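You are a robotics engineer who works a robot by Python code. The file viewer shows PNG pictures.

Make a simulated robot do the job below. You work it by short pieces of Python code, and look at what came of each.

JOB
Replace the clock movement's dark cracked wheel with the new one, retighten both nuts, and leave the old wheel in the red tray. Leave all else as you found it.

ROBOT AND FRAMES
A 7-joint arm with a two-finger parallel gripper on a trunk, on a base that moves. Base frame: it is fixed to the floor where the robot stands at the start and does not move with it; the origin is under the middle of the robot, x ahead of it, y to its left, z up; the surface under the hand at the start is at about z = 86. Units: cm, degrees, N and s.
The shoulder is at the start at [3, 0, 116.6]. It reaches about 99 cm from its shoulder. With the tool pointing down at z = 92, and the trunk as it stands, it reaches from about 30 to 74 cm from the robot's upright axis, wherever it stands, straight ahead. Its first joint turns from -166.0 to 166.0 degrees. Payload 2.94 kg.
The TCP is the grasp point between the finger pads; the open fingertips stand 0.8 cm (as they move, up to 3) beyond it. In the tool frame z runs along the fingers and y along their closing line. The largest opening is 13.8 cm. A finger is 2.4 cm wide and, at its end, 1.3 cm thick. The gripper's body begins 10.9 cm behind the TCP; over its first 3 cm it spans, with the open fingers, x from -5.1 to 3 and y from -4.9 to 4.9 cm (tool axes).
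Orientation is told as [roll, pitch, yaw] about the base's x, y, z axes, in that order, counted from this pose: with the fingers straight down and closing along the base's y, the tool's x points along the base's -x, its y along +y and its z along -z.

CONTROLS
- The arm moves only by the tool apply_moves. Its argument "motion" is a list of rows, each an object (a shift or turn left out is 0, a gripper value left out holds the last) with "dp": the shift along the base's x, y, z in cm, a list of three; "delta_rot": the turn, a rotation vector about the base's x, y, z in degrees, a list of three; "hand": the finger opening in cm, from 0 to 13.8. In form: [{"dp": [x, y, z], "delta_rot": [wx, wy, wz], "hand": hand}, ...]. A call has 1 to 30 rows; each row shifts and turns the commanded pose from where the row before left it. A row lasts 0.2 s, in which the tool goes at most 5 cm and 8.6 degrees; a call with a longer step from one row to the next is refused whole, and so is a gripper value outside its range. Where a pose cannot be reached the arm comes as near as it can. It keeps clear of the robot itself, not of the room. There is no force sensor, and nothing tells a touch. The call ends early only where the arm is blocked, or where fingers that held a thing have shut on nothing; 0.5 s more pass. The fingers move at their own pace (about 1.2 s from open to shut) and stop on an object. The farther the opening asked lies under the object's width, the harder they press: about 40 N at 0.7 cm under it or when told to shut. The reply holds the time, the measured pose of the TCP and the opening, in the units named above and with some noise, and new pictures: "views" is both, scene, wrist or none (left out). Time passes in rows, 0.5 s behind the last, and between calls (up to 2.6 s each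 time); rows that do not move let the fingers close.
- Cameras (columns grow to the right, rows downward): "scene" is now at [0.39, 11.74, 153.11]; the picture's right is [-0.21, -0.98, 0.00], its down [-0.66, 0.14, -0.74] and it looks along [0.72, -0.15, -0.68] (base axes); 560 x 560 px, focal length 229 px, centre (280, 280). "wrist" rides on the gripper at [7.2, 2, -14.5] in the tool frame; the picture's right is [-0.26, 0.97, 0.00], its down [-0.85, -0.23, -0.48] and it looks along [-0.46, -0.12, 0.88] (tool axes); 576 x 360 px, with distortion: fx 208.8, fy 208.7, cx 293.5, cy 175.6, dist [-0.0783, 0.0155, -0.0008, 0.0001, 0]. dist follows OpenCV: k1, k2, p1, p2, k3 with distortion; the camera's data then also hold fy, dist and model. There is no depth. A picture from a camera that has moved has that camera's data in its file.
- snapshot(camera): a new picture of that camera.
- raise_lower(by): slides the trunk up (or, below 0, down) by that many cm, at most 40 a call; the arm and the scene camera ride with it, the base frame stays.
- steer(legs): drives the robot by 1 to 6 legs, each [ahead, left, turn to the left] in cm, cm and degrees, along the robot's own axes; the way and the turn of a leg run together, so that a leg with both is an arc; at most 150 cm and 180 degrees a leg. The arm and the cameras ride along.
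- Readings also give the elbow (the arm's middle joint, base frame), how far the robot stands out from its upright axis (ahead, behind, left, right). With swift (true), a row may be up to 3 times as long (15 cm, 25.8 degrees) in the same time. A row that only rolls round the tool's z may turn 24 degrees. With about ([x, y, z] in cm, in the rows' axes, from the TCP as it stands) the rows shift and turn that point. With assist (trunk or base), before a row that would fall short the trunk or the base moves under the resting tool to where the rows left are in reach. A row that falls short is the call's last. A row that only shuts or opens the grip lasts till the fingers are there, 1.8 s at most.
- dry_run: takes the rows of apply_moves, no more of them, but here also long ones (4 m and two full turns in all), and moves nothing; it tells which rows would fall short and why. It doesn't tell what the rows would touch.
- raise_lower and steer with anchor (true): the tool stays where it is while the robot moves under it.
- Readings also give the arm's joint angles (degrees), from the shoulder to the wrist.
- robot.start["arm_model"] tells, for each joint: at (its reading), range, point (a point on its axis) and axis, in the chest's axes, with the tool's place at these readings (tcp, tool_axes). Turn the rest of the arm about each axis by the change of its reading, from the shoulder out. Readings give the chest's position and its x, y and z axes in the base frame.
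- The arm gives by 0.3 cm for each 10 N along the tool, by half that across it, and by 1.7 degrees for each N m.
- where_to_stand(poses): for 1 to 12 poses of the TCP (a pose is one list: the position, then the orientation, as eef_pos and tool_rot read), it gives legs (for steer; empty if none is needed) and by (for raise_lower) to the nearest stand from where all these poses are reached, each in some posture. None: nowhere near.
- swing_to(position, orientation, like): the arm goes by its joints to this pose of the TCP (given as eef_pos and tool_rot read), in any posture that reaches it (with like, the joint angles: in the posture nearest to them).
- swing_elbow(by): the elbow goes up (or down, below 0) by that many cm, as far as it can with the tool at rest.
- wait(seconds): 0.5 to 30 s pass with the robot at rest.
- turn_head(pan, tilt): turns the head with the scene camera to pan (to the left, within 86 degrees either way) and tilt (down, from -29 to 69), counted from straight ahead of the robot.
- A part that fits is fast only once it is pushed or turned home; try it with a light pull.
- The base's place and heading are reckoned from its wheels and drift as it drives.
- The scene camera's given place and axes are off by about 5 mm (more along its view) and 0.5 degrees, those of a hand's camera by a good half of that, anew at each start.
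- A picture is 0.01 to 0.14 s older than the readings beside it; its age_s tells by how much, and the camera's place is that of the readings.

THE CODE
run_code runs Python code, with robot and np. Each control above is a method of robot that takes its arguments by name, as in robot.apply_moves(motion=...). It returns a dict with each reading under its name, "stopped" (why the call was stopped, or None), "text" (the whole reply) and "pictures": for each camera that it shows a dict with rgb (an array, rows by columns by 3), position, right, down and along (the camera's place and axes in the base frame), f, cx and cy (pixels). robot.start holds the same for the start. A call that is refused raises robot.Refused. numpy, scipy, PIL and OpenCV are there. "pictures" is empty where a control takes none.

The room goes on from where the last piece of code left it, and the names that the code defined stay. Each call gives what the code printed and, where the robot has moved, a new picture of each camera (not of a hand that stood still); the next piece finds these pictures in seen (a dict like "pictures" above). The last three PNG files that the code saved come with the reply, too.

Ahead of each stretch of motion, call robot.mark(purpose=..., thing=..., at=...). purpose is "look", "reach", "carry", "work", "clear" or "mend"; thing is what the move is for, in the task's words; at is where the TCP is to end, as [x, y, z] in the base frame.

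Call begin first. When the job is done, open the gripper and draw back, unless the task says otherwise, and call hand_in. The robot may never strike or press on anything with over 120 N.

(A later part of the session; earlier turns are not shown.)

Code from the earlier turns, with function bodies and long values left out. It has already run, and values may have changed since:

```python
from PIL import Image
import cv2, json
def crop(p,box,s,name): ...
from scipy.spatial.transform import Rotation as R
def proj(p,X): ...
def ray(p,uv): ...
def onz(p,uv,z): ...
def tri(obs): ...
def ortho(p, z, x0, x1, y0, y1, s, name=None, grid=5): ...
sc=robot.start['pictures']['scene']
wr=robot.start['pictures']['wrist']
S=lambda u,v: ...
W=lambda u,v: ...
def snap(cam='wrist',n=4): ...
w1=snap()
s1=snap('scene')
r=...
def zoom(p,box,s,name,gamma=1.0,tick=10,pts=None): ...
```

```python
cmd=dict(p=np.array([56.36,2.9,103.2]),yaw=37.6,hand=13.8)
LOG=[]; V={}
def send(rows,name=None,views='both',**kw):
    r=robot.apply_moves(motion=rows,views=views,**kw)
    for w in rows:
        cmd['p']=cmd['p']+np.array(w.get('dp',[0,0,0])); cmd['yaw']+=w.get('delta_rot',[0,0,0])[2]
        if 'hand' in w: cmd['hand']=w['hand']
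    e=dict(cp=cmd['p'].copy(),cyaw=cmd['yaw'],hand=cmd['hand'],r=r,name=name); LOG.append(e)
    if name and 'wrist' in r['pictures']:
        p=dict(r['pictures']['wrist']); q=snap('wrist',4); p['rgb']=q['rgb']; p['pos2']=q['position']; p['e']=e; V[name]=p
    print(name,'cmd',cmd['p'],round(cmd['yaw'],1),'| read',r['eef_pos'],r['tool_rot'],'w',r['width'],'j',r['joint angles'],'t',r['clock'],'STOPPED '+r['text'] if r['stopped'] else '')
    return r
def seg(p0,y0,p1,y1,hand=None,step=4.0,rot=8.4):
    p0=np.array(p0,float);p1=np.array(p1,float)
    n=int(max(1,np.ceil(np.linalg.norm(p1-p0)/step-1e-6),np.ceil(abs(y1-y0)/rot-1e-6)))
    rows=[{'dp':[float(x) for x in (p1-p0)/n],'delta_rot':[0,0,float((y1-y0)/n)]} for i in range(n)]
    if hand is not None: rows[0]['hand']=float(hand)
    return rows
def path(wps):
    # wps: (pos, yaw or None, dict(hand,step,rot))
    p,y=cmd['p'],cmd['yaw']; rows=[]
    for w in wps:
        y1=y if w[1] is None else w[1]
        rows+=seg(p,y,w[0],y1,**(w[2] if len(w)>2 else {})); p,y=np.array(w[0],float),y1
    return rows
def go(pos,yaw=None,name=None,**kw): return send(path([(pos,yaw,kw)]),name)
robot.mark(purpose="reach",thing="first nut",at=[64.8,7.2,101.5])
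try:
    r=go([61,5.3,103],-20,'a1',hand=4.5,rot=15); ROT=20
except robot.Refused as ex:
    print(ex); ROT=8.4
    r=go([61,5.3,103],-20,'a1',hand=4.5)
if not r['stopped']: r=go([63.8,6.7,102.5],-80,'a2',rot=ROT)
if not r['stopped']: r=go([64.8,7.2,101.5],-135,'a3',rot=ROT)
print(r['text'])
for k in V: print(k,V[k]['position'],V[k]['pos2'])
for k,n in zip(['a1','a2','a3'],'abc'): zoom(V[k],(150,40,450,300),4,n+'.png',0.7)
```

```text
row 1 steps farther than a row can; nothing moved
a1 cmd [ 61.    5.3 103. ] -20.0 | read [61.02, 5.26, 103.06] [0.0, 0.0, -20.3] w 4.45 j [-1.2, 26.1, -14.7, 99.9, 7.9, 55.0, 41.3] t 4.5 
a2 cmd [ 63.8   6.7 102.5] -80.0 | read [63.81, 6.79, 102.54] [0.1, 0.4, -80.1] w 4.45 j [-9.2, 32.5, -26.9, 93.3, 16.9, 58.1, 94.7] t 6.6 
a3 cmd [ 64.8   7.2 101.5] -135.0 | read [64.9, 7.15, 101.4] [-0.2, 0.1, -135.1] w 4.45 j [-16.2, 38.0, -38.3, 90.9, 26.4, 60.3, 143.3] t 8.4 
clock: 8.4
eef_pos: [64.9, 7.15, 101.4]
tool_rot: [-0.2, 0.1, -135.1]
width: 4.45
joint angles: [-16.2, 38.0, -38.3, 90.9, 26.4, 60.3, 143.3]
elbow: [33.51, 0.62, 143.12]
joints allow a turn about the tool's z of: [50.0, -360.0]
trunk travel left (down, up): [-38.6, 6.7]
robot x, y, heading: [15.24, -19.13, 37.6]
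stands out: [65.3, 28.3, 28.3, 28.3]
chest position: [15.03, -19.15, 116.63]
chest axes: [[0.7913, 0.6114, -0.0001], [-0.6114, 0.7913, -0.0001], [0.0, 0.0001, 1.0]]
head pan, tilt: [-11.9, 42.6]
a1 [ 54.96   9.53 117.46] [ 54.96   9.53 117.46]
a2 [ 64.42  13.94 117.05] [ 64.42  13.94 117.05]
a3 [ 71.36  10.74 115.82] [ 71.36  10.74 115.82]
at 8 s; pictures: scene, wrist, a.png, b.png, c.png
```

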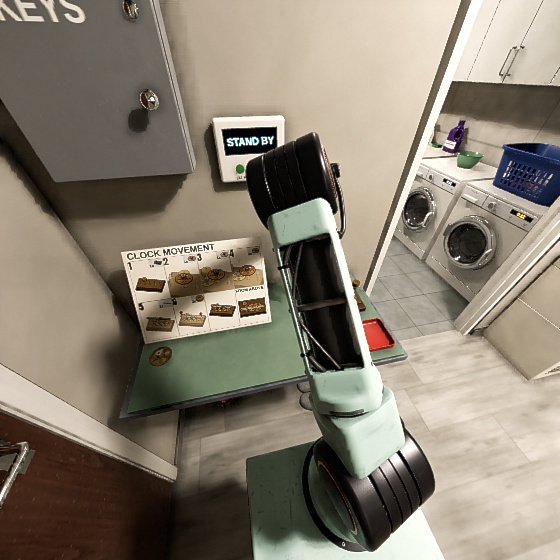

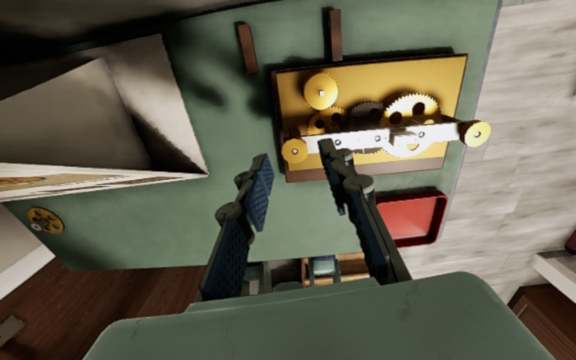

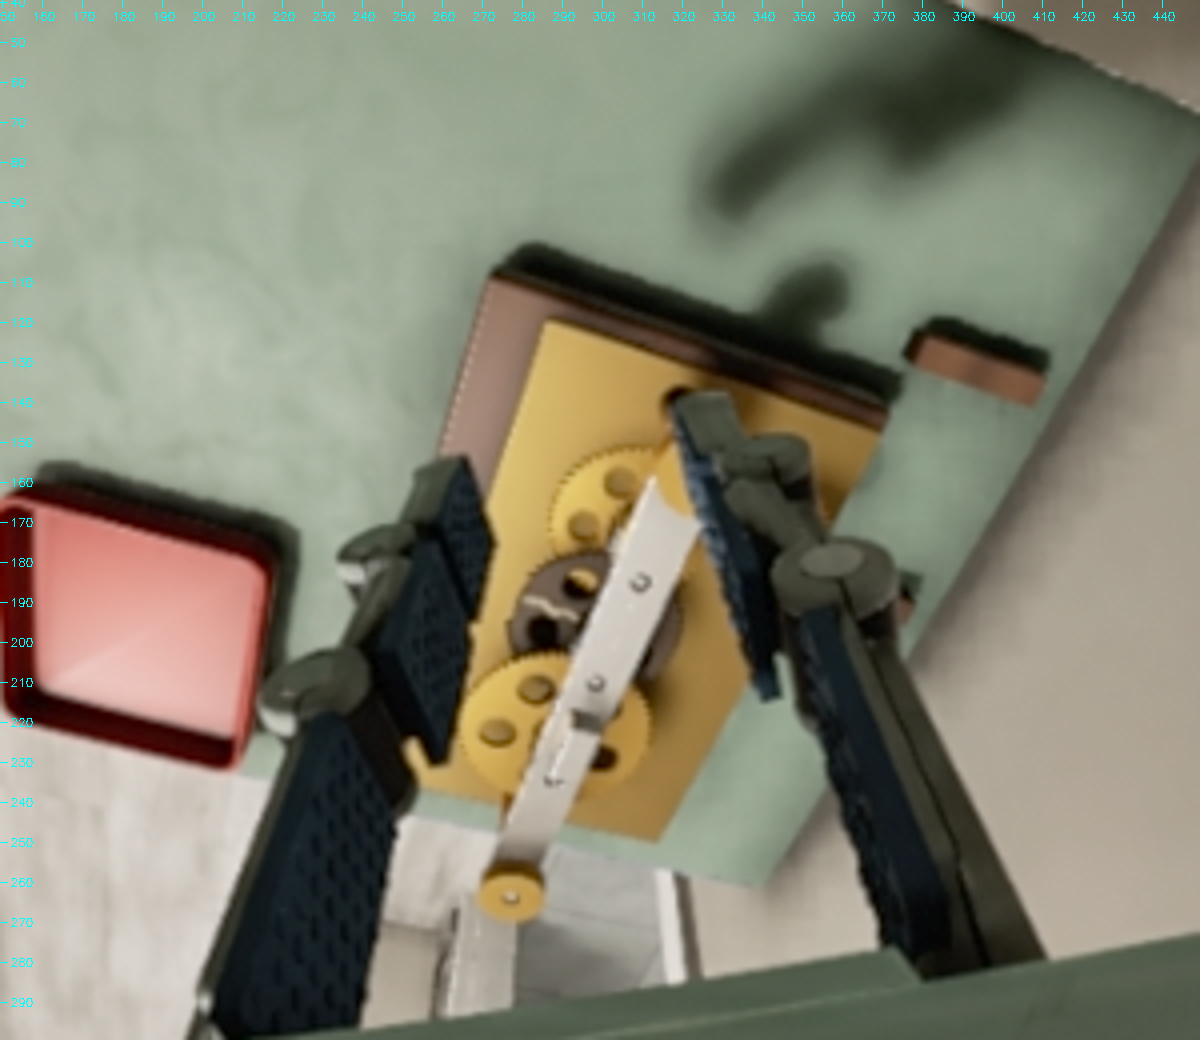

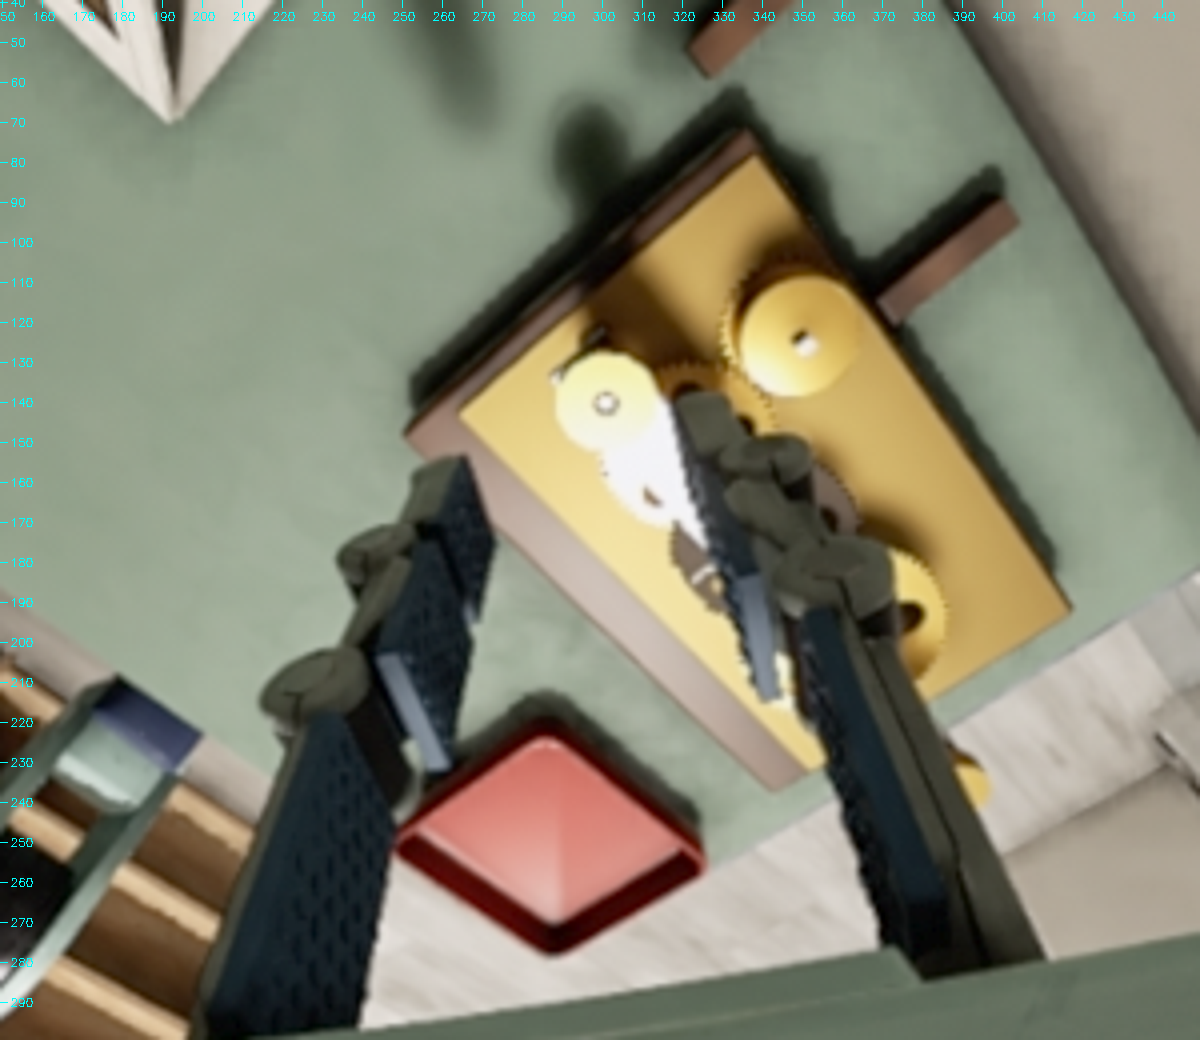

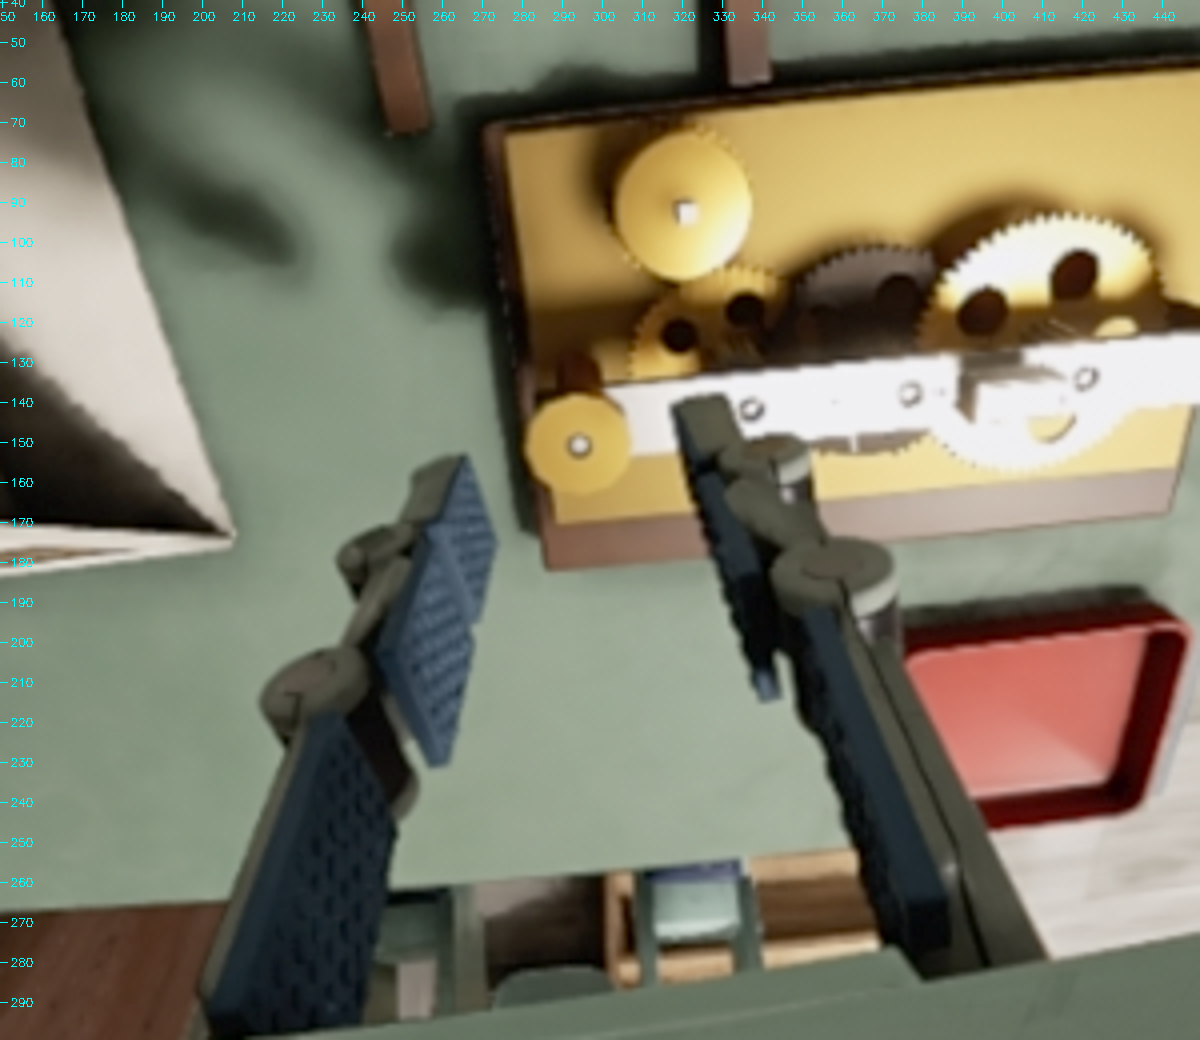

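```python
V['w1']=w1; w1['e']=dict(cp=np.array([56.36,2.9,103.2]),cyaw=37.6,r=dict(eef_pos=[56.36,2.9,103.29],tool_rot=[0.1,0,37.6],width=13.8))
R0=np.diag([-1.,1,-1])
def Rt(rpy): return R.from_euler('xyz',rpy,degrees=True).as_matrix()@R0
for k,p in V.items():
    r=p['e']['r']; M=Rt(r['tool_rot'])
    print(k,M.T@(p['position']-r['eef_pos']),100*M.T@p['right'],100*M.T@p['down'],100*M.T@p['along'])
OBS={'w1':dict(nA=(299,209.3),p1=(266.5,209.2),p2=(237.7,214.6),bar=(284.6,226.3),cFL=(300.3,136),cFR=(158.7,169.5),gFL=(299.5,152.5),gFR=(166.3,183.5)),
'a1':dict(p1=(309.7,185),p2=(298.6,210.6),p3=(288,233.6),nB=(277.3,263.8),cFL=(272,108.5),gFL=(286,119),gBL=(370,147),gBR=(314,249.7)),
'a2':dict(nA=(301,140.3),bar=(351,125.8),cFL=(250.3,148),gFL=(263.7,143),gBL=(338.3,78),gBR=(417,191.3),cFR=(343.5,237.5)),
'a3':dict(nA=(294.3,150.7),p1=(337.6,141.8),p2=(377.2,138),p3=(421.2,133.8),nB=(478.5,133.5),bar=(321.3,92.6),cFL=(286,182),gFL=(288.5,170.5),gBL=(275.8,73.3),gBR=(466.5,54.5),cFR=(442,167.5),gFR=(444.5,156))}
def patches(items,name,h=12,s=10,cols=6,gamma=0.8):
    tiles=[]
    for k,lab,uv in items:
        u,v=uv; g=(np.arange(2*h*s)-h*s+.5)/s
        X,Y=np.meshgrid(u+g,v+g)
        t=cv2.remap(V[k]['rgb'],X.astype(np.float32),Y.astype(np.float32),cv2.INTER_CUBIC)
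        t=(255*(t/255.)**gamma).astype(np.uint8)
        c=h*s
        for d in range(-h+1,h):
            if d%2==0: t[c-1:c+1,c+d*s-1:c+d*s+1]=(0,255,255); t[c+d*s-1:c+d*s+1,c-1:c+1]=(0,255,255)
        t[c-2:c+2,c-2:c+2]=(255,0,0)
        cv2.putText(t,'%s %s %.1f,%.1f'%(k,lab,u,v),(3,12),0,0.42,(255,0,255),1)
        t[-1]=0;t[:,-1]=0
        tiles.append(t)
    while len(tiles)%cols: tiles.append(np.zeros_like(tiles[0]))
    Image.fromarray(np.vstack([np.hstack(tiles[i:i+cols]) for i in range(0,len(tiles),cols)])).save(name)
it=[(k,l,uv) for k in OBS for l,uv in OBS[k].items()]
patches(it[:18],'a.png',cols=5); patches(it[18:],'b.png',cols=5)
zoom(V['a3'],(380,30,510,190),7,'c.png',1.3)
```

```text
a1 [  7.17   1.9  -14.4 ] [-25.87  96.6   -0.06] [-85.01 -22.81 -47.44] [-45.85 -12.23  88.03]
a2 [  7.04   1.86 -14.46] [-26.14  96.52  -0.19] [-84.74 -23.05 -47.84] [-46.22 -12.34  87.81]
a3 [  7.14   1.97 -14.41] [-26.07  96.54   0.07] [-84.93 -22.89 -47.58] [-45.92 -12.48  87.95]
w1 [  7.24   1.95 -14.36] [-25.98  96.57   0.12] [-84.91 -22.77 -47.66] [-45.99 -12.48  87.91]
at 8 s; pictures: a.png, b.png, c.png
```

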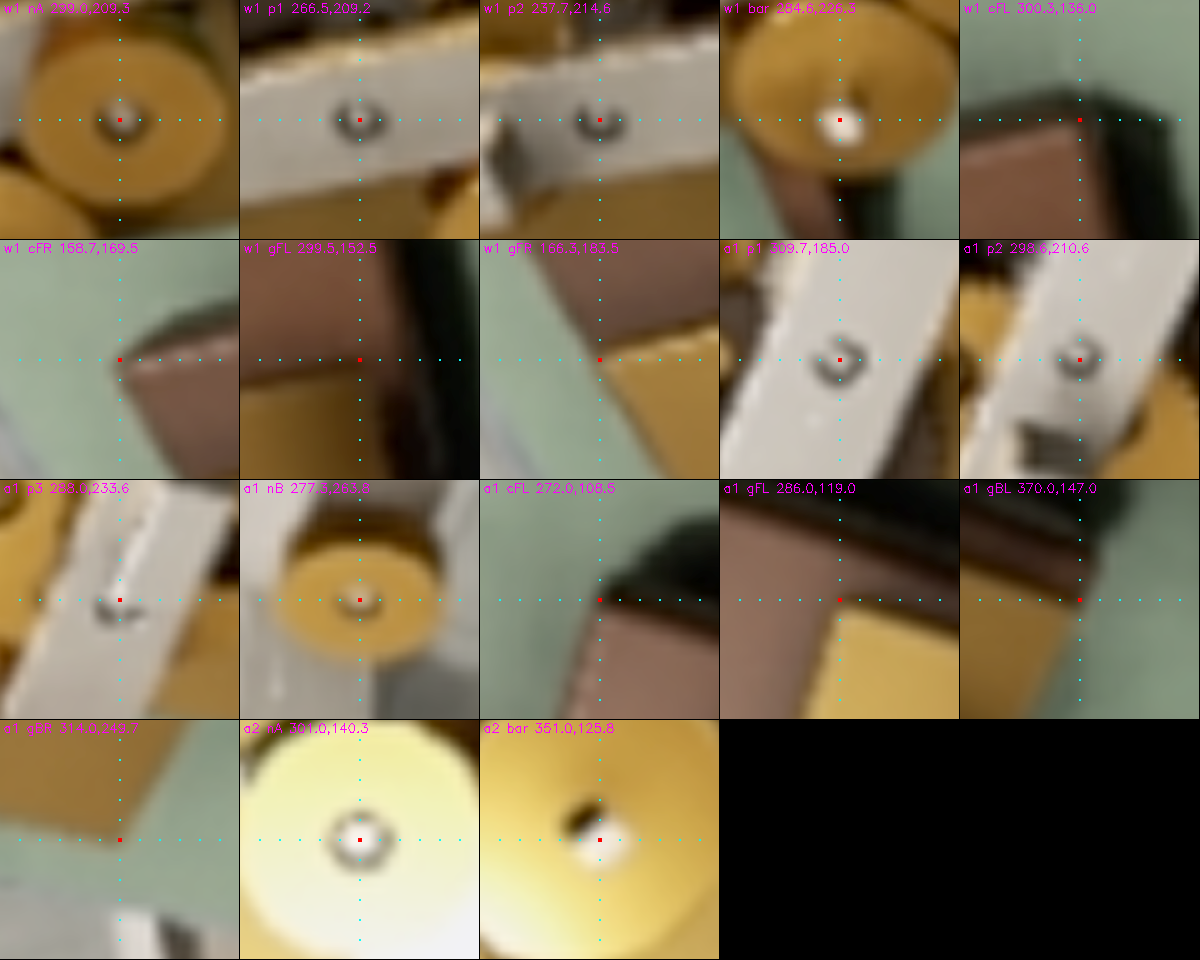

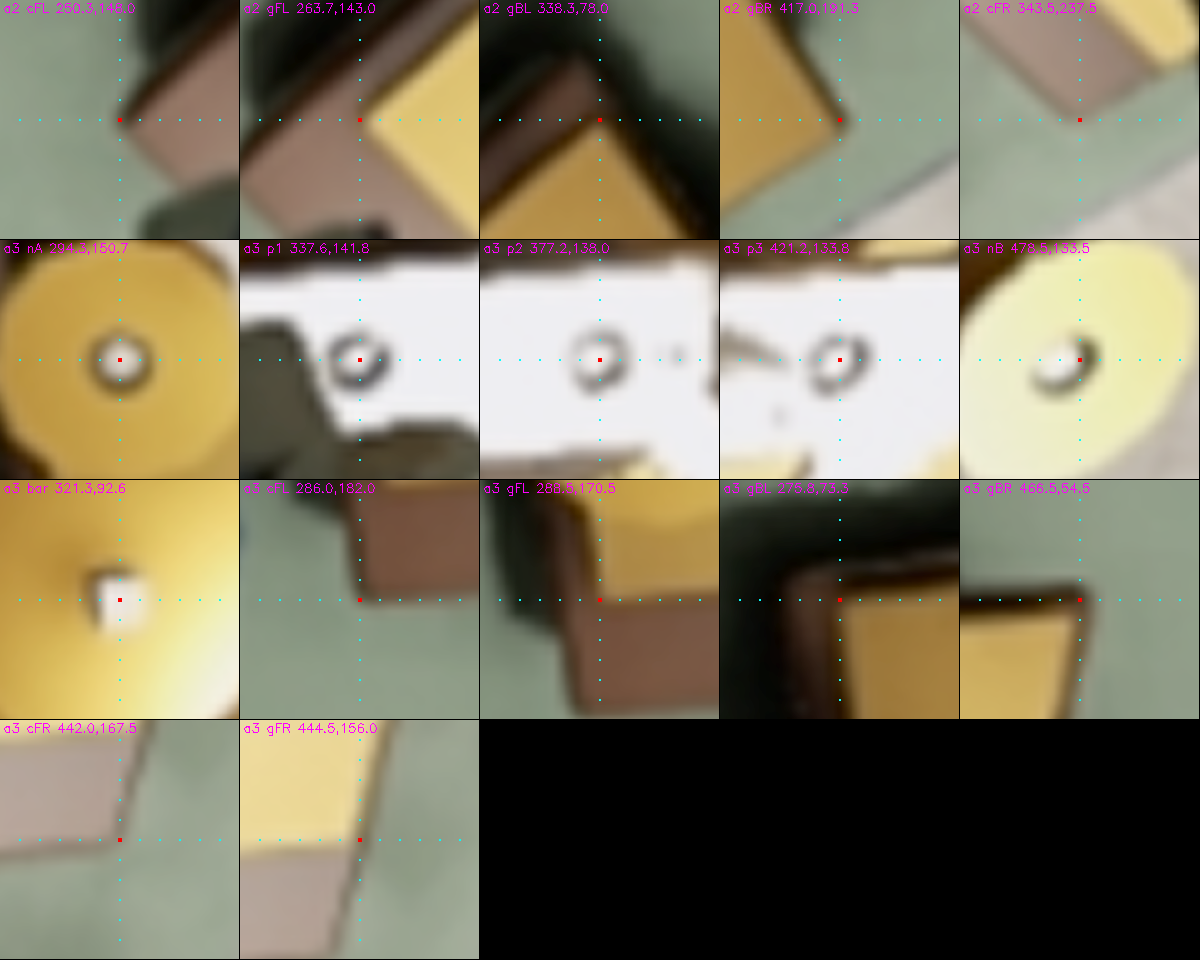

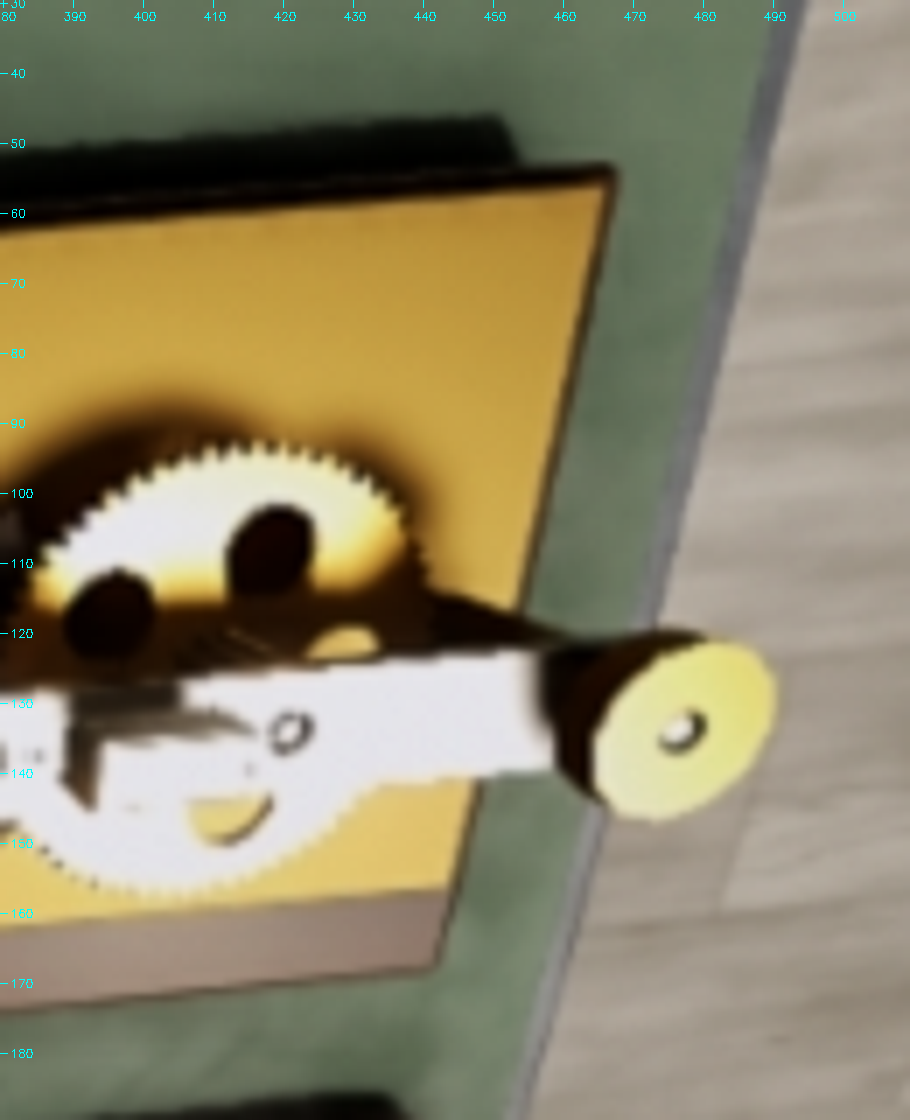

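```python
from scipy.optimize import least_squares
OBS['w1'].update(nA=(299.3,209.2),p2=(237.7,214.5),bar=(284.8,226.6),cFR=(158.3,170.2),gFL=(300.3,152.7),gFR=(166.5,183.8))
OBS['a1'].update(p1=(309.6,185.1),p2=(298.5,210.4),p3=(288,234.2),nB=(277.3,264),cFL=(272,109.2),gFL=(286,119.5),gBL=(369.7,147.4),gBR=(314,250))
OBS['a2'].update(nA=(301.1,140.4),bar=(351.2,126),cFL=(250.8,148.2),gFL=(264,143.1),gBR=(416.8,191.3))
OBS['a3'].update(nA=(294.4,150.9),p1=(337.5,141.9),p3=(421.1,134.1),nB=(477.2,134),bar=(321.5,93),gBL=(276.2,73.4),gBR=(465.8,56.2),gFR=(443.6,156.3))
def camM(p): return np.stack([p['right'],p['down'],p['along']],1)
def corr(p,he,dv=np.zeros(6)):
    M=R.from_matrix(camM(p)).as_matrix(); q=dict(p)
    q['position']=p['position']+M@he[:3]+dv[:3]
    M2=R.from_rotvec(np.radians(dv[3:])).as_matrix()@M@R.from_rotvec(np.radians(he[3:6])).as_matrix()
    q['right'],q['down'],q['along']=M2.T
    return q
def BA(sp=0.02,sr=0.03,show=True):
    global HE,DV,PT,C
    ks=[k for k in OBS if OBS[k]]; ls=sorted({l for k in ks for l in OBS[k] if sum(l in OBS[j] for j in ks)>1})
    X0=[tri([(V[k],OBS[k][l]) for k in ks if l in OBS[k]])[0] for l in ls]
    x0=np.r_[np.zeros(6),np.zeros(6*len(ks)),np.ravel(X0)]
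    def un(x): return x[:6],dict(zip(ks,x[6:6+6*len(ks)].reshape(-1,6))),dict(zip(ls,x[6+6*len(ks):].reshape(-1,3)))
    def f(x):
        he,dv,P=un(x); o=[he[:3]/0.3,he[3:]/0.35]
        for k in ks:
            q=corr(V[k],he,dv[k]); o+=[dv[k][:3]/sp,dv[k][3:]/sr]
            for l,uv in OBS[k].items():
                if l in P: o.append((proj(q,P[l])-uv)/(0.5 if l[0] in 'cg' else 0.2))
        return np.concatenate(o)
    s=least_squares(f,x0); HE,DV,PT=un(s.x); sd=np.sqrt(np.diag(np.linalg.inv(s.jac.T@s.jac))); hs,_,ps=un(sd)
    C={k:corr(V[k],HE,DV.get(k,np.zeros(6))) for k in V}
    print('chi2',2*s.cost,'dof',len(s.fun)-len(x0),'HE',HE,'+-',hs)
    for l in ls: print(l,PT[l],ps[l],{k:tuple(np.round(proj(C[k],PT[l])-OBS[k][l],1).tolist()) for k in ks if l in OBS[k]} if show else '')
    if show: print(DV)
BA(0.06,0.12,False); BA(0.01,0.02)
```

```text
chi2 14.627769660035293 dof 34 HE [-0.07 -0.1  -0.05 -0.09 -0.09  0.03] +- [0.08 0.22 0.28 0.18 0.19 0.3 ]
bar [70.48  7.16 93.14] [0.16 0.09 0.54] 
cFL [57.42  4.21 89.37] [0.1  0.07 0.59] 
cFR [ 70.85 -14.26  89.36] [0.21 0.34 0.61] 
gBL [69.59 12.27 89.87] [0.15 0.16 0.6 ] 
gBR [82.22 -5.22 89.91] [0.4  0.26 0.64] 
gFL [59.51  5.01 90.02] [0.08 0.07 0.58] 
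gFR [ 72.19 -12.34  90.17] [0.22 0.31 0.59] 
nA [64.53  6.94 96.  ] [0.06 0.07 0.48] 
nB [75.61 -8.35 95.92] [0.26 0.25 0.5 ] 
p1 [67.24  3.22 94.6 ] [0.1  0.06 0.51] 
p2 [69.75 -0.23 94.58] [0.15 0.1  0.51] 
p3 [72.55 -4.1  94.53] [0.2  0.17 0.51] 
chi2 21.04565124358298 dof 34 HE [-0.01 -0.11 -0.03 -0.17 -0.23  0.27] +- [0.06 0.16 0.27 0.13 0.13 0.21]
bar [70.48  7.12 93.23] [0.05 0.04 0.33] {'w1': (0.1, -0.1), 'a2': (0.1, 0.1), 'a3': (0.0, 0.0)}
cFL [57.45  4.24 89.48] [0.05 0.04 0.35] {'w1': (-0.1, 0.4), 'a1': (-0.0, -0.6), 'a2': (0.0, -0.2), 'a3': (0.6, 0.2)}
cFR [ 70.72 -14.23  89.48] [0.11 0.14 0.36] {'w1': (-0.1, 0.1), 'a2': (-0.1, -0.2), 'a3': (0.1, 0.1)}
gBL [69.61 12.2  89.92] [0.07 0.07 0.38] {'a1': (-0.1, 0.3), 'a2': (-0.3, -0.1), 'a3': (-0.1, -0.2)}
gBR [82.06 -5.22 90.08] [0.18 0.16 0.41] {'a1': (-0.0, -0.0), 'a2': (-0.1, 0.6), 'a3': (-0.3, -0.3)}
gFL [59.53  5.03 90.12] [0.04 0.04 0.35] {'w1': (-0.6, 0.3), 'a1': (0.2, -0.4), 'a2': (-0.1, -0.3), 'a3': (0.1, 0.3)}
gFR [ 72.06 -12.32  90.27] [0.11 0.13 0.36] {'w1': (0.2, -0.1), 'a3': (0.2, 0.1)}
nA [64.55  6.93 96.07] [0.02 0.03 0.32] {'w1': (-0.1, -0.0), 'a2': (0.1, -0.3), 'a3': (0.1, 0.2)}
nB [75.49 -8.32 96.03] [0.1  0.1  0.33] {'a1': (-0.0, 0.0), 'a3': (-0.0, -0.0)}
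p1 [67.23  3.21 94.67] [0.03 0.03 0.33] {'w1': (-0.0, -0.1), 'a1': (-0.0, 0.2), 'a3': (-0.1, -0.0)}
p2 [69.71 -0.24 94.65] [0.05 0.04 0.33] {'w1': (0.0, -0.0), 'a1': (0.0, -0.0), 'a3': (0.1, 0.0)}
p3 [72.48 -4.1  94.63] [0.07 0.07 0.34] {'a1': (-0.1, 0.2), 'a3': (-0.1, -0.1)}
{'w1': array([ 0., -0., -0., -0.,  0., -0.]), 'a1': array([ 0., -0.,  0., -0., -0., -0.]), 'a2': array([ 0.  ,  0.01, -0.  ,  0.01, -0.01, -0.  ]), 'a3': array([-0.  , -0.  ,  0.  , -0.  ,  0.01,  0.  ])}
at 8 s; pictures: none, as the robot has not moved
```

```python
def mount():
    ps=[];Ms=[]
    for k,p in V.items():
        r=p['e']['r']; M=Rt(r['tool_rot']); ps.append(M.T@(p['position']-r['eef_pos'])); Ms.append(M.T@camM(p))
    return np.mean(ps,0),R.from_matrix(np.array(Ms)).mean().as_matrix()
MP,MM=mount(); print(MP,MM*100)
def toolcam(p):
    q=dict(p); q['position']=MP.copy(); q['right'],q['down'],q['along']=MM.T
    return corr(q,HE)
def tcp_of(p):
    M=R.from_matrix(camM(p)).as_matrix()@MM.T
    return p['position']-M@MP, R.from_matrix(M@R0).as_euler('xyz',degrees=True), M
for k in V: print(k,tcp_of(V[k])[:2])
zoom(V['a3'],(235,130,355,240),10,'a.png',0.7,5)
zoom(V['a2'],(235,130,355,240),10,'b.png',0.6,5)
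a=zoom(V['w1'],(150,165,235,255),7,None,0.6); b=zoom(wr,(370,125,455,215),7,None,0.6)
Image.fromarray(np.hstack([a,b])).save('c.png')
```

```text
[  7.14   1.92 -14.41] [[-26.02 -84.9  -46.  ]
 [ 96.56 -22.88 -12.38]
 [ -0.02 -47.63  87.93]]
a1 (array([ 60.98,   5.28, 103.04]), array([  0.06,   0.11, -20.22]))
a2 (array([ 63.78,   6.64, 102.61]), array([  0.16,   0.24, -80.18]))
a3 (array([ 64.93,   7.13, 101.4 ]), array([  -0.24,    0.15, -135.13]))
w1 (array([ 56.28,   2.86, 103.24]), array([ 0.02,  0.  , 37.63]))
at 8 s; pictures: a.png, b.png, c.png
```

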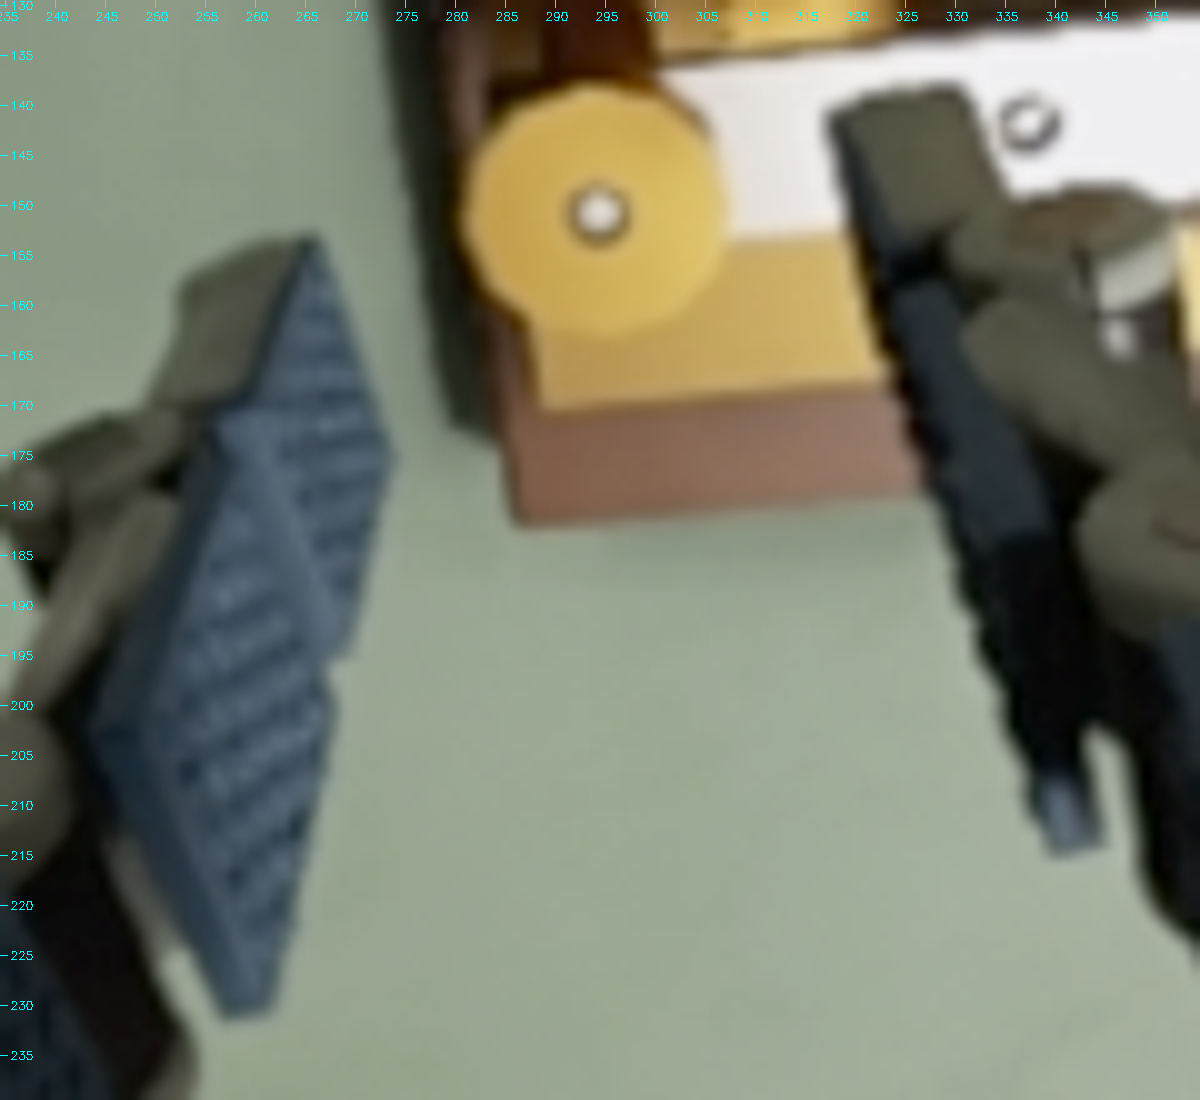

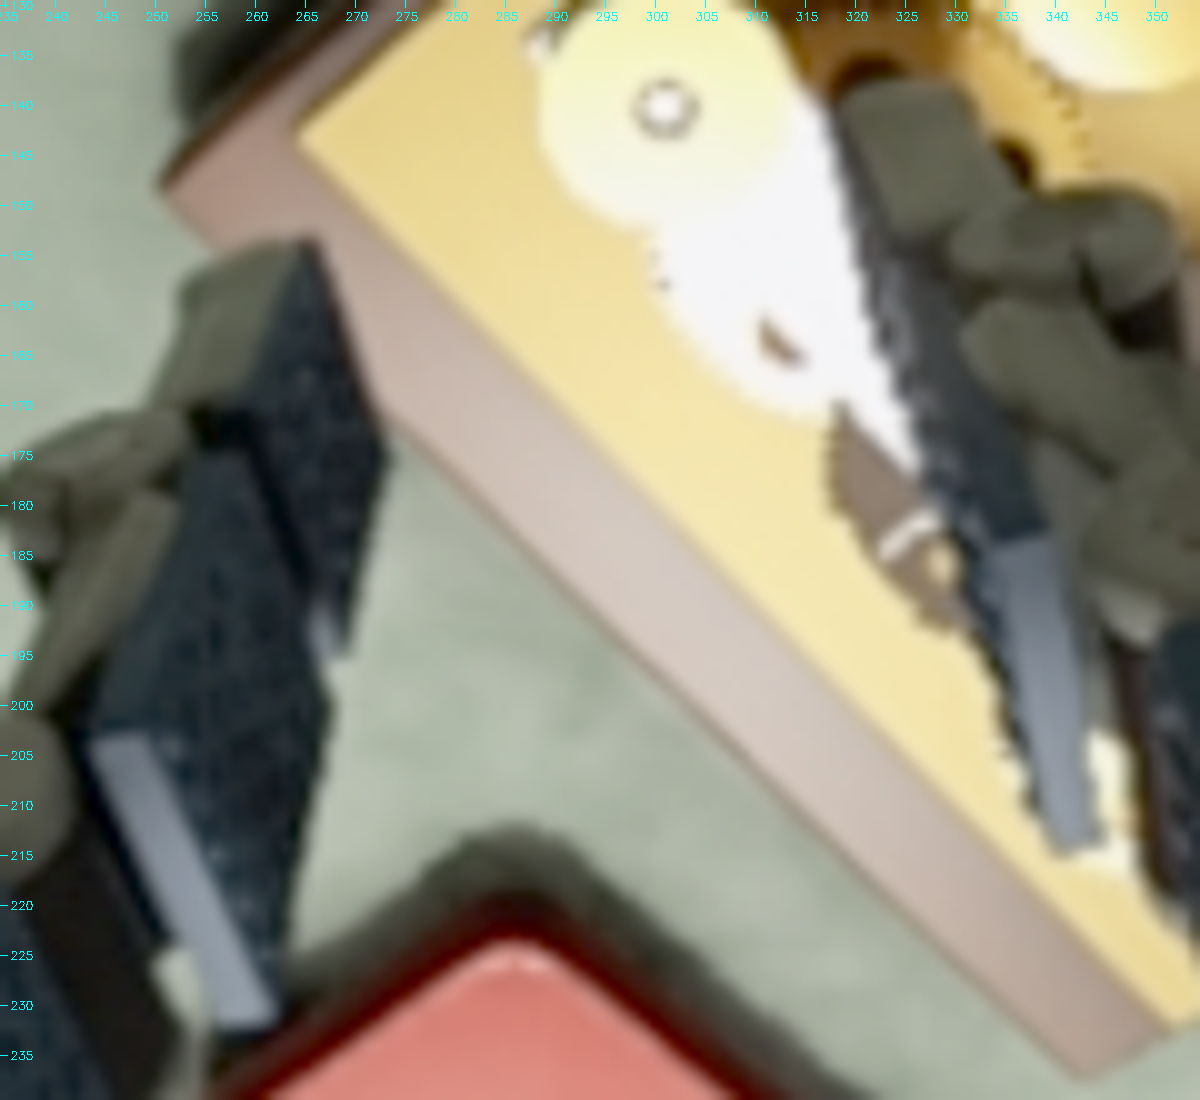

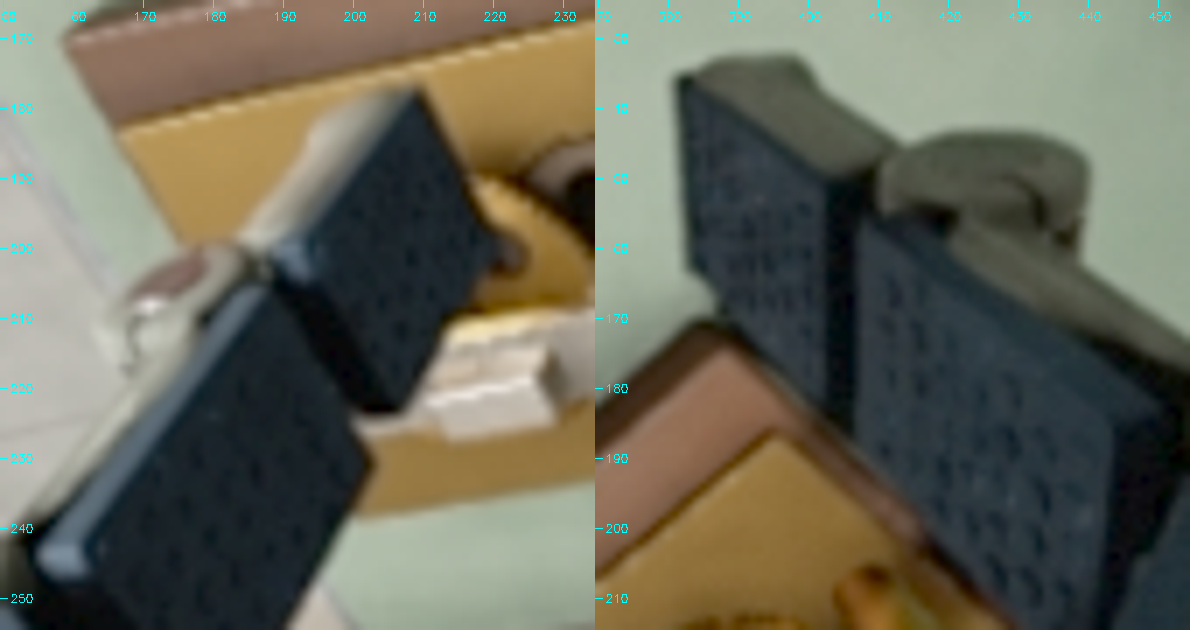

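```python
T=toolcam(V['a3'])
def onx(p,uv,x,ax=0):
    d=ray(p,uv); return p['position']+d*(x-p['position'][ax])/d[ax]
for w,ob in [(13.8,[(1,-1,(209,177)),(-1,-1,(221,200)),(1,1,(380.7,135.5)),(-1,1,(382.7,162.5))]),(4.45,[(1,-1,(266,153)),(-1,-1,(273.7,175.3)),(1,1,(316.8,140.8))]),(4.45,[(1,-1,(249,203)),(-1,-1,(261.8,230.7)),(1,1,(333,184)),(-1,1,(339,215))])]:
    print(w,[onx(T,uv,1.2*a) for a,b,uv in ob])
    s=least_squares(lambda x:np.concatenate([proj(T,[a*x[0],b*x[1],x[2]])-uv for a,b,uv in ob]),[1.2,w/2,1]); print('  sym',s.x,s.fun)
    s=least_squares(lambda x:np.concatenate([proj(T,[a*x[0]+x[1],b*w/2+x[3],x[2]])-uv for a,b,uv in ob]),[1.2,0,1,0]); print('  known w',s.x,s.fun)
print('table z', tri([(C['a2'],(192,70)),(C['a3'],(208,174)),(C['w1'],(383.5,124.5))]))
def circ(c,r,n=60):
    t=np.linspace(0,2*np.pi,n,endpoint=False); return np.array(c)+np.stack([r*np.cos(t),r*np.sin(t),0*t],1)
for uv in [(281,151),(307.3,150.5),(294.3,138.3),(294.3,163)]: print(np.linalg.norm(onz(C['a3'],uv,PT['nA'][2])-PT['nA']))
nA,nB=PT['nA'],PT['nB']
ims=[]
for k,c in [('w1',nA),('a1',nB),('a3',nB),('a2',nA)]:
    u,v=proj(C[k],c).astype(int)
    ims.append(zoom(C[k],(u-25,v-25,u+25,v+20),12,None,0.6,pts=[(circ(c,1.3,30),(255,0,0)),(circ(c-[0,0,1.0],1.3,30),(0,255,0)),(circ(c-[0,0,1.4],1.3,30),(0,0,255))]))
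Image.fromarray(np.vstack([np.hstack(ims[:2]),np.hstack(ims[2:])])).save('a.png')
```

```text
13.8 [array([ 1.2 , -6.94,  0.39]), array([-1.2 , -6.99,  0.44]), array([ 1.2 ,  6.76, -0.01]), array([-1.2 ,  6.85,  0.3 ])]
  sym [1.15 6.86 0.27] [ 0.6   0.99  0.5   0.38  0.05 -0.89  0.26 -0.36]
  known w [ 1.16 -0.03  0.34 -0.04] [ 0.22  1.02  0.14  0.39 -0.27 -0.9  -0.04 -0.38]
4.45 [array([ 1.2 , -2.23,  2.44]), array([-1.2 , -2.33,  2.69]), array([1.2 , 2.26, 2.2 ])]
  sym [1.12 2.27 2.53] [ 0.02  0.53  0.23 -0.05 -0.02 -0.47]
  known w [1.1  0.14 2.21 0.03] [-0.04  0.53  0.17 -0.06 -0.12 -0.46]
4.45 [array([ 1.2 , -2.35, -4.84]), array([-1.2 , -2.49, -4.57]), array([ 1.2 ,  2.44, -4.87]), array([-1.2 ,  2.42, -4.61])]
  sym [ 1.1   2.43 -4.7 ] [-0.14  0.2   0.1   0.2  -0.35 -0.08  0.17 -0.31]
  known w [ 1.01  0.6  -5.5   0.16] [-0.07  0.19  0.17  0.2  -0.29 -0.08  0.23 -0.3 ]
table z (array([51.56, 15.06, 87.7 ]), [array([ 1.3, -0.7]), array([-0.2,  1. ]), array([ 0.1, -0.3])])
1.3631077440761084
1.2987767717820695
1.3527028844336597
1.325152393307273
at 8 s; pictures: a.png
```

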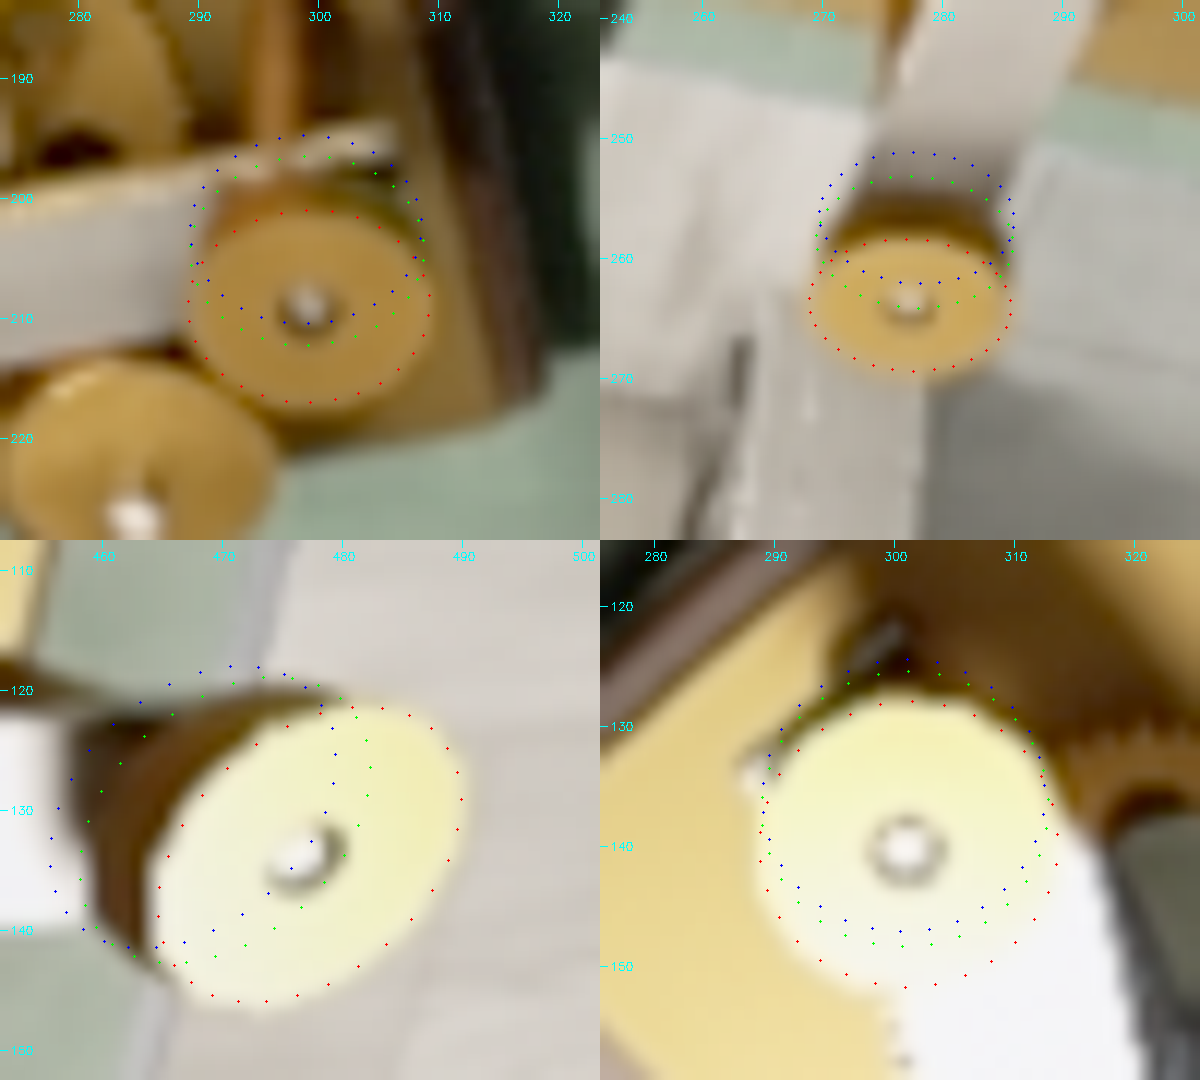

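```python
def cam(k): return corr(V[k],HE)
def rep(k):
    p,rpy,M=tcp_of(V[k]); e=V[k]['e']; tip=p+M@[0,0,2.4]
    print('  ',k,'tcp',p,'rpy',rpy,'err',p-e['cp'],'tip err',tip-e['cp']+[0,0,2.4])
robot.mark(purpose="reach",thing="first nut",at=[64.55,6.93,98.0])
r=send(path([([64.5,6.96,99.3],None),([64.5,6.96,98.0],None,dict(step=0.7))]),'a4'); rep('a4')
zoom(cam('a4'),(235,120,365,230),9,'a.png',0.7,5,pts=[(circ(nA,1.33,30),(255,0,0)),(nA,(255,0,0)),(PT['p1'],(255,0,0))])
```

```text
a4 cmd [64.5   6.96 98.  ] -135.0 | read [64.6, 7.03, 98.14] [-0.1, 0.0, -134.9] w 4.45 j [-15.5, 40.2, -36.9, 93.4, 28.1, 55.9, 141.6] t 9.3 
   a4 tcp [64.74  6.96 98.15] rpy [  -0.15    0.09 -134.99] err [ 0.24 -0.    0.15] tip err [0.24 0.   0.15]
at 9 s; pictures: scene, wrist, a.png
```

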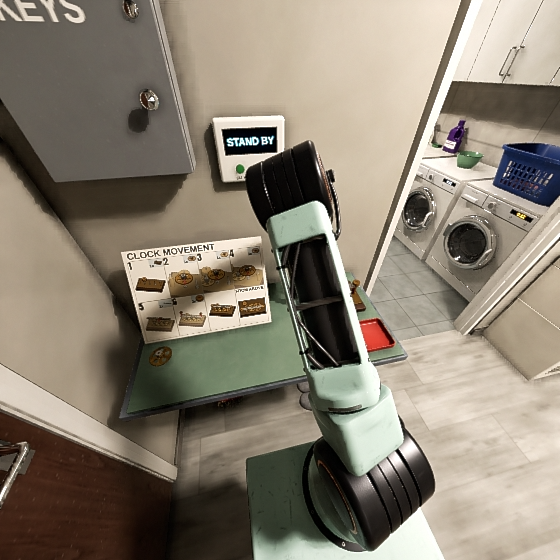

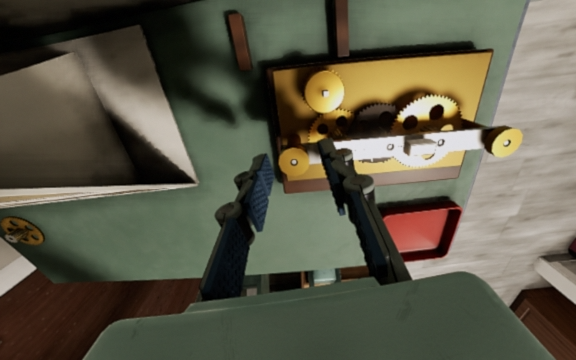

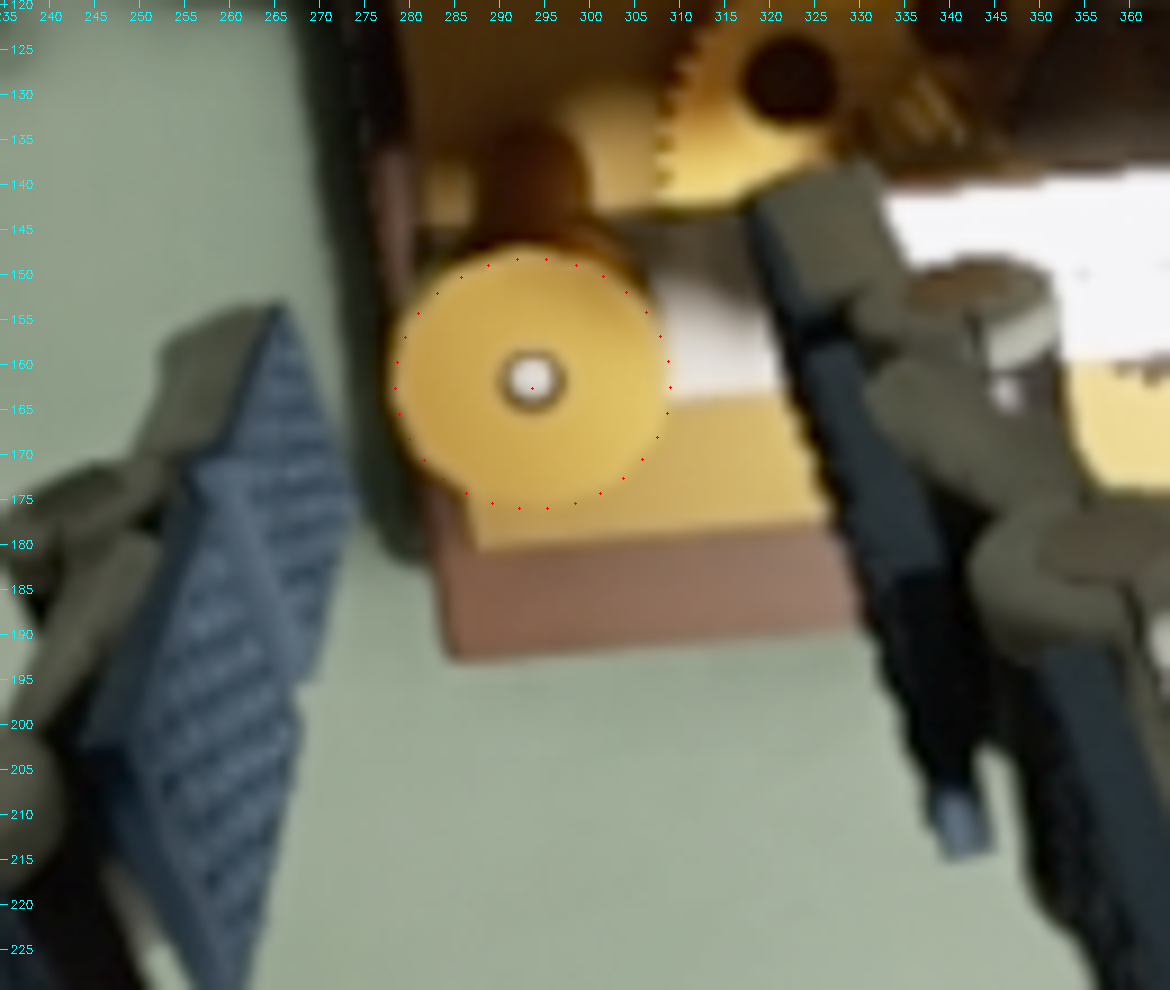

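```python
def grip(w,name=None,extra=0): return send([{'hand':w}]+[{}]*extra,name)
def roll(a,dz=0,rate=20):
    rows=[]; s=np.sign(a)
    if dz: rows.append({'dp':[0,0,float(dz)],'delta_rot':[0,0,float(8*s)]}); a-=8*s
    n=int(np.ceil(abs(a)/rate)); return rows+[{'delta_rot':[0,0,float(a/n)]}]*n
def tile(ks,name,box=(255,125,345,205),s=6,gamma=0.7,cols=2,pts=None):
    ims=[]
    for k in ks:
        im=zoom(cam(k),box,s,None,gamma,10,pts=pts); cv2.putText(im,k,(im.shape[1]-70,im.shape[0]-10),0,0.7,(255,0,255),2); ims.append(im)
    cols=min(cols,len(ims))
    while len(ims)%cols: ims.append(ims[0]*0)
    Image.fromarray(np.vstack([np.hstack(ims[i:i+cols]) for i in range(0,len(ims),cols)])).save(name)
r=send([{'dp':[-0.05,0,-0.12]},{'hand':1.9}],'a5'); rep('a5')
if not r['stopped'] and 2.2<r['width']<2.9:
    robot.mark(purpose="work",thing="first nut",at=[64.55,6.93,98.0])
    r=send(roll(16,rate=8)+roll(74),'a6'); rep('a6')
    tile(['a5','a6'],'a.png',box=(245,115,355,215),pts=[(circ(nA,1.33,30),(255,0,0)),(np.array(list(PT.values())),(255,0,0))])
```

```text
a5 cmd [64.45  6.96 97.88] -135.0 | read [64.57, 6.89, 97.88] [-0.1, 0.1, -134.8] w 2.7 j [-15.4, 40.2, -36.8, 93.5, 28.2, 55.8, 141.4] t 10.6 
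   a5 tcp [64.57  7.15 97.89] rpy [  -0.27    0.19 -134.87] err [0.12 0.19 0.01] tip err [0.11 0.21 0.01]
a6 cmd [64.45  6.96 97.88] -45.0 | read [64.62, 6.89, 97.89] [0.1, 0.1, -45.2] w 2.7 j [-1.6, 36.0, -16.5, 93.3, 12.3, 52.5, 63.3] t 12.2 
   a6 tcp [64.49  7.07 97.93] rpy [  0.11   0.08 -45.2 ] err [0.04 0.11 0.05] tip err [0.04 0.12 0.05]
at 12 s; pictures: scene, wrist, a.png
```

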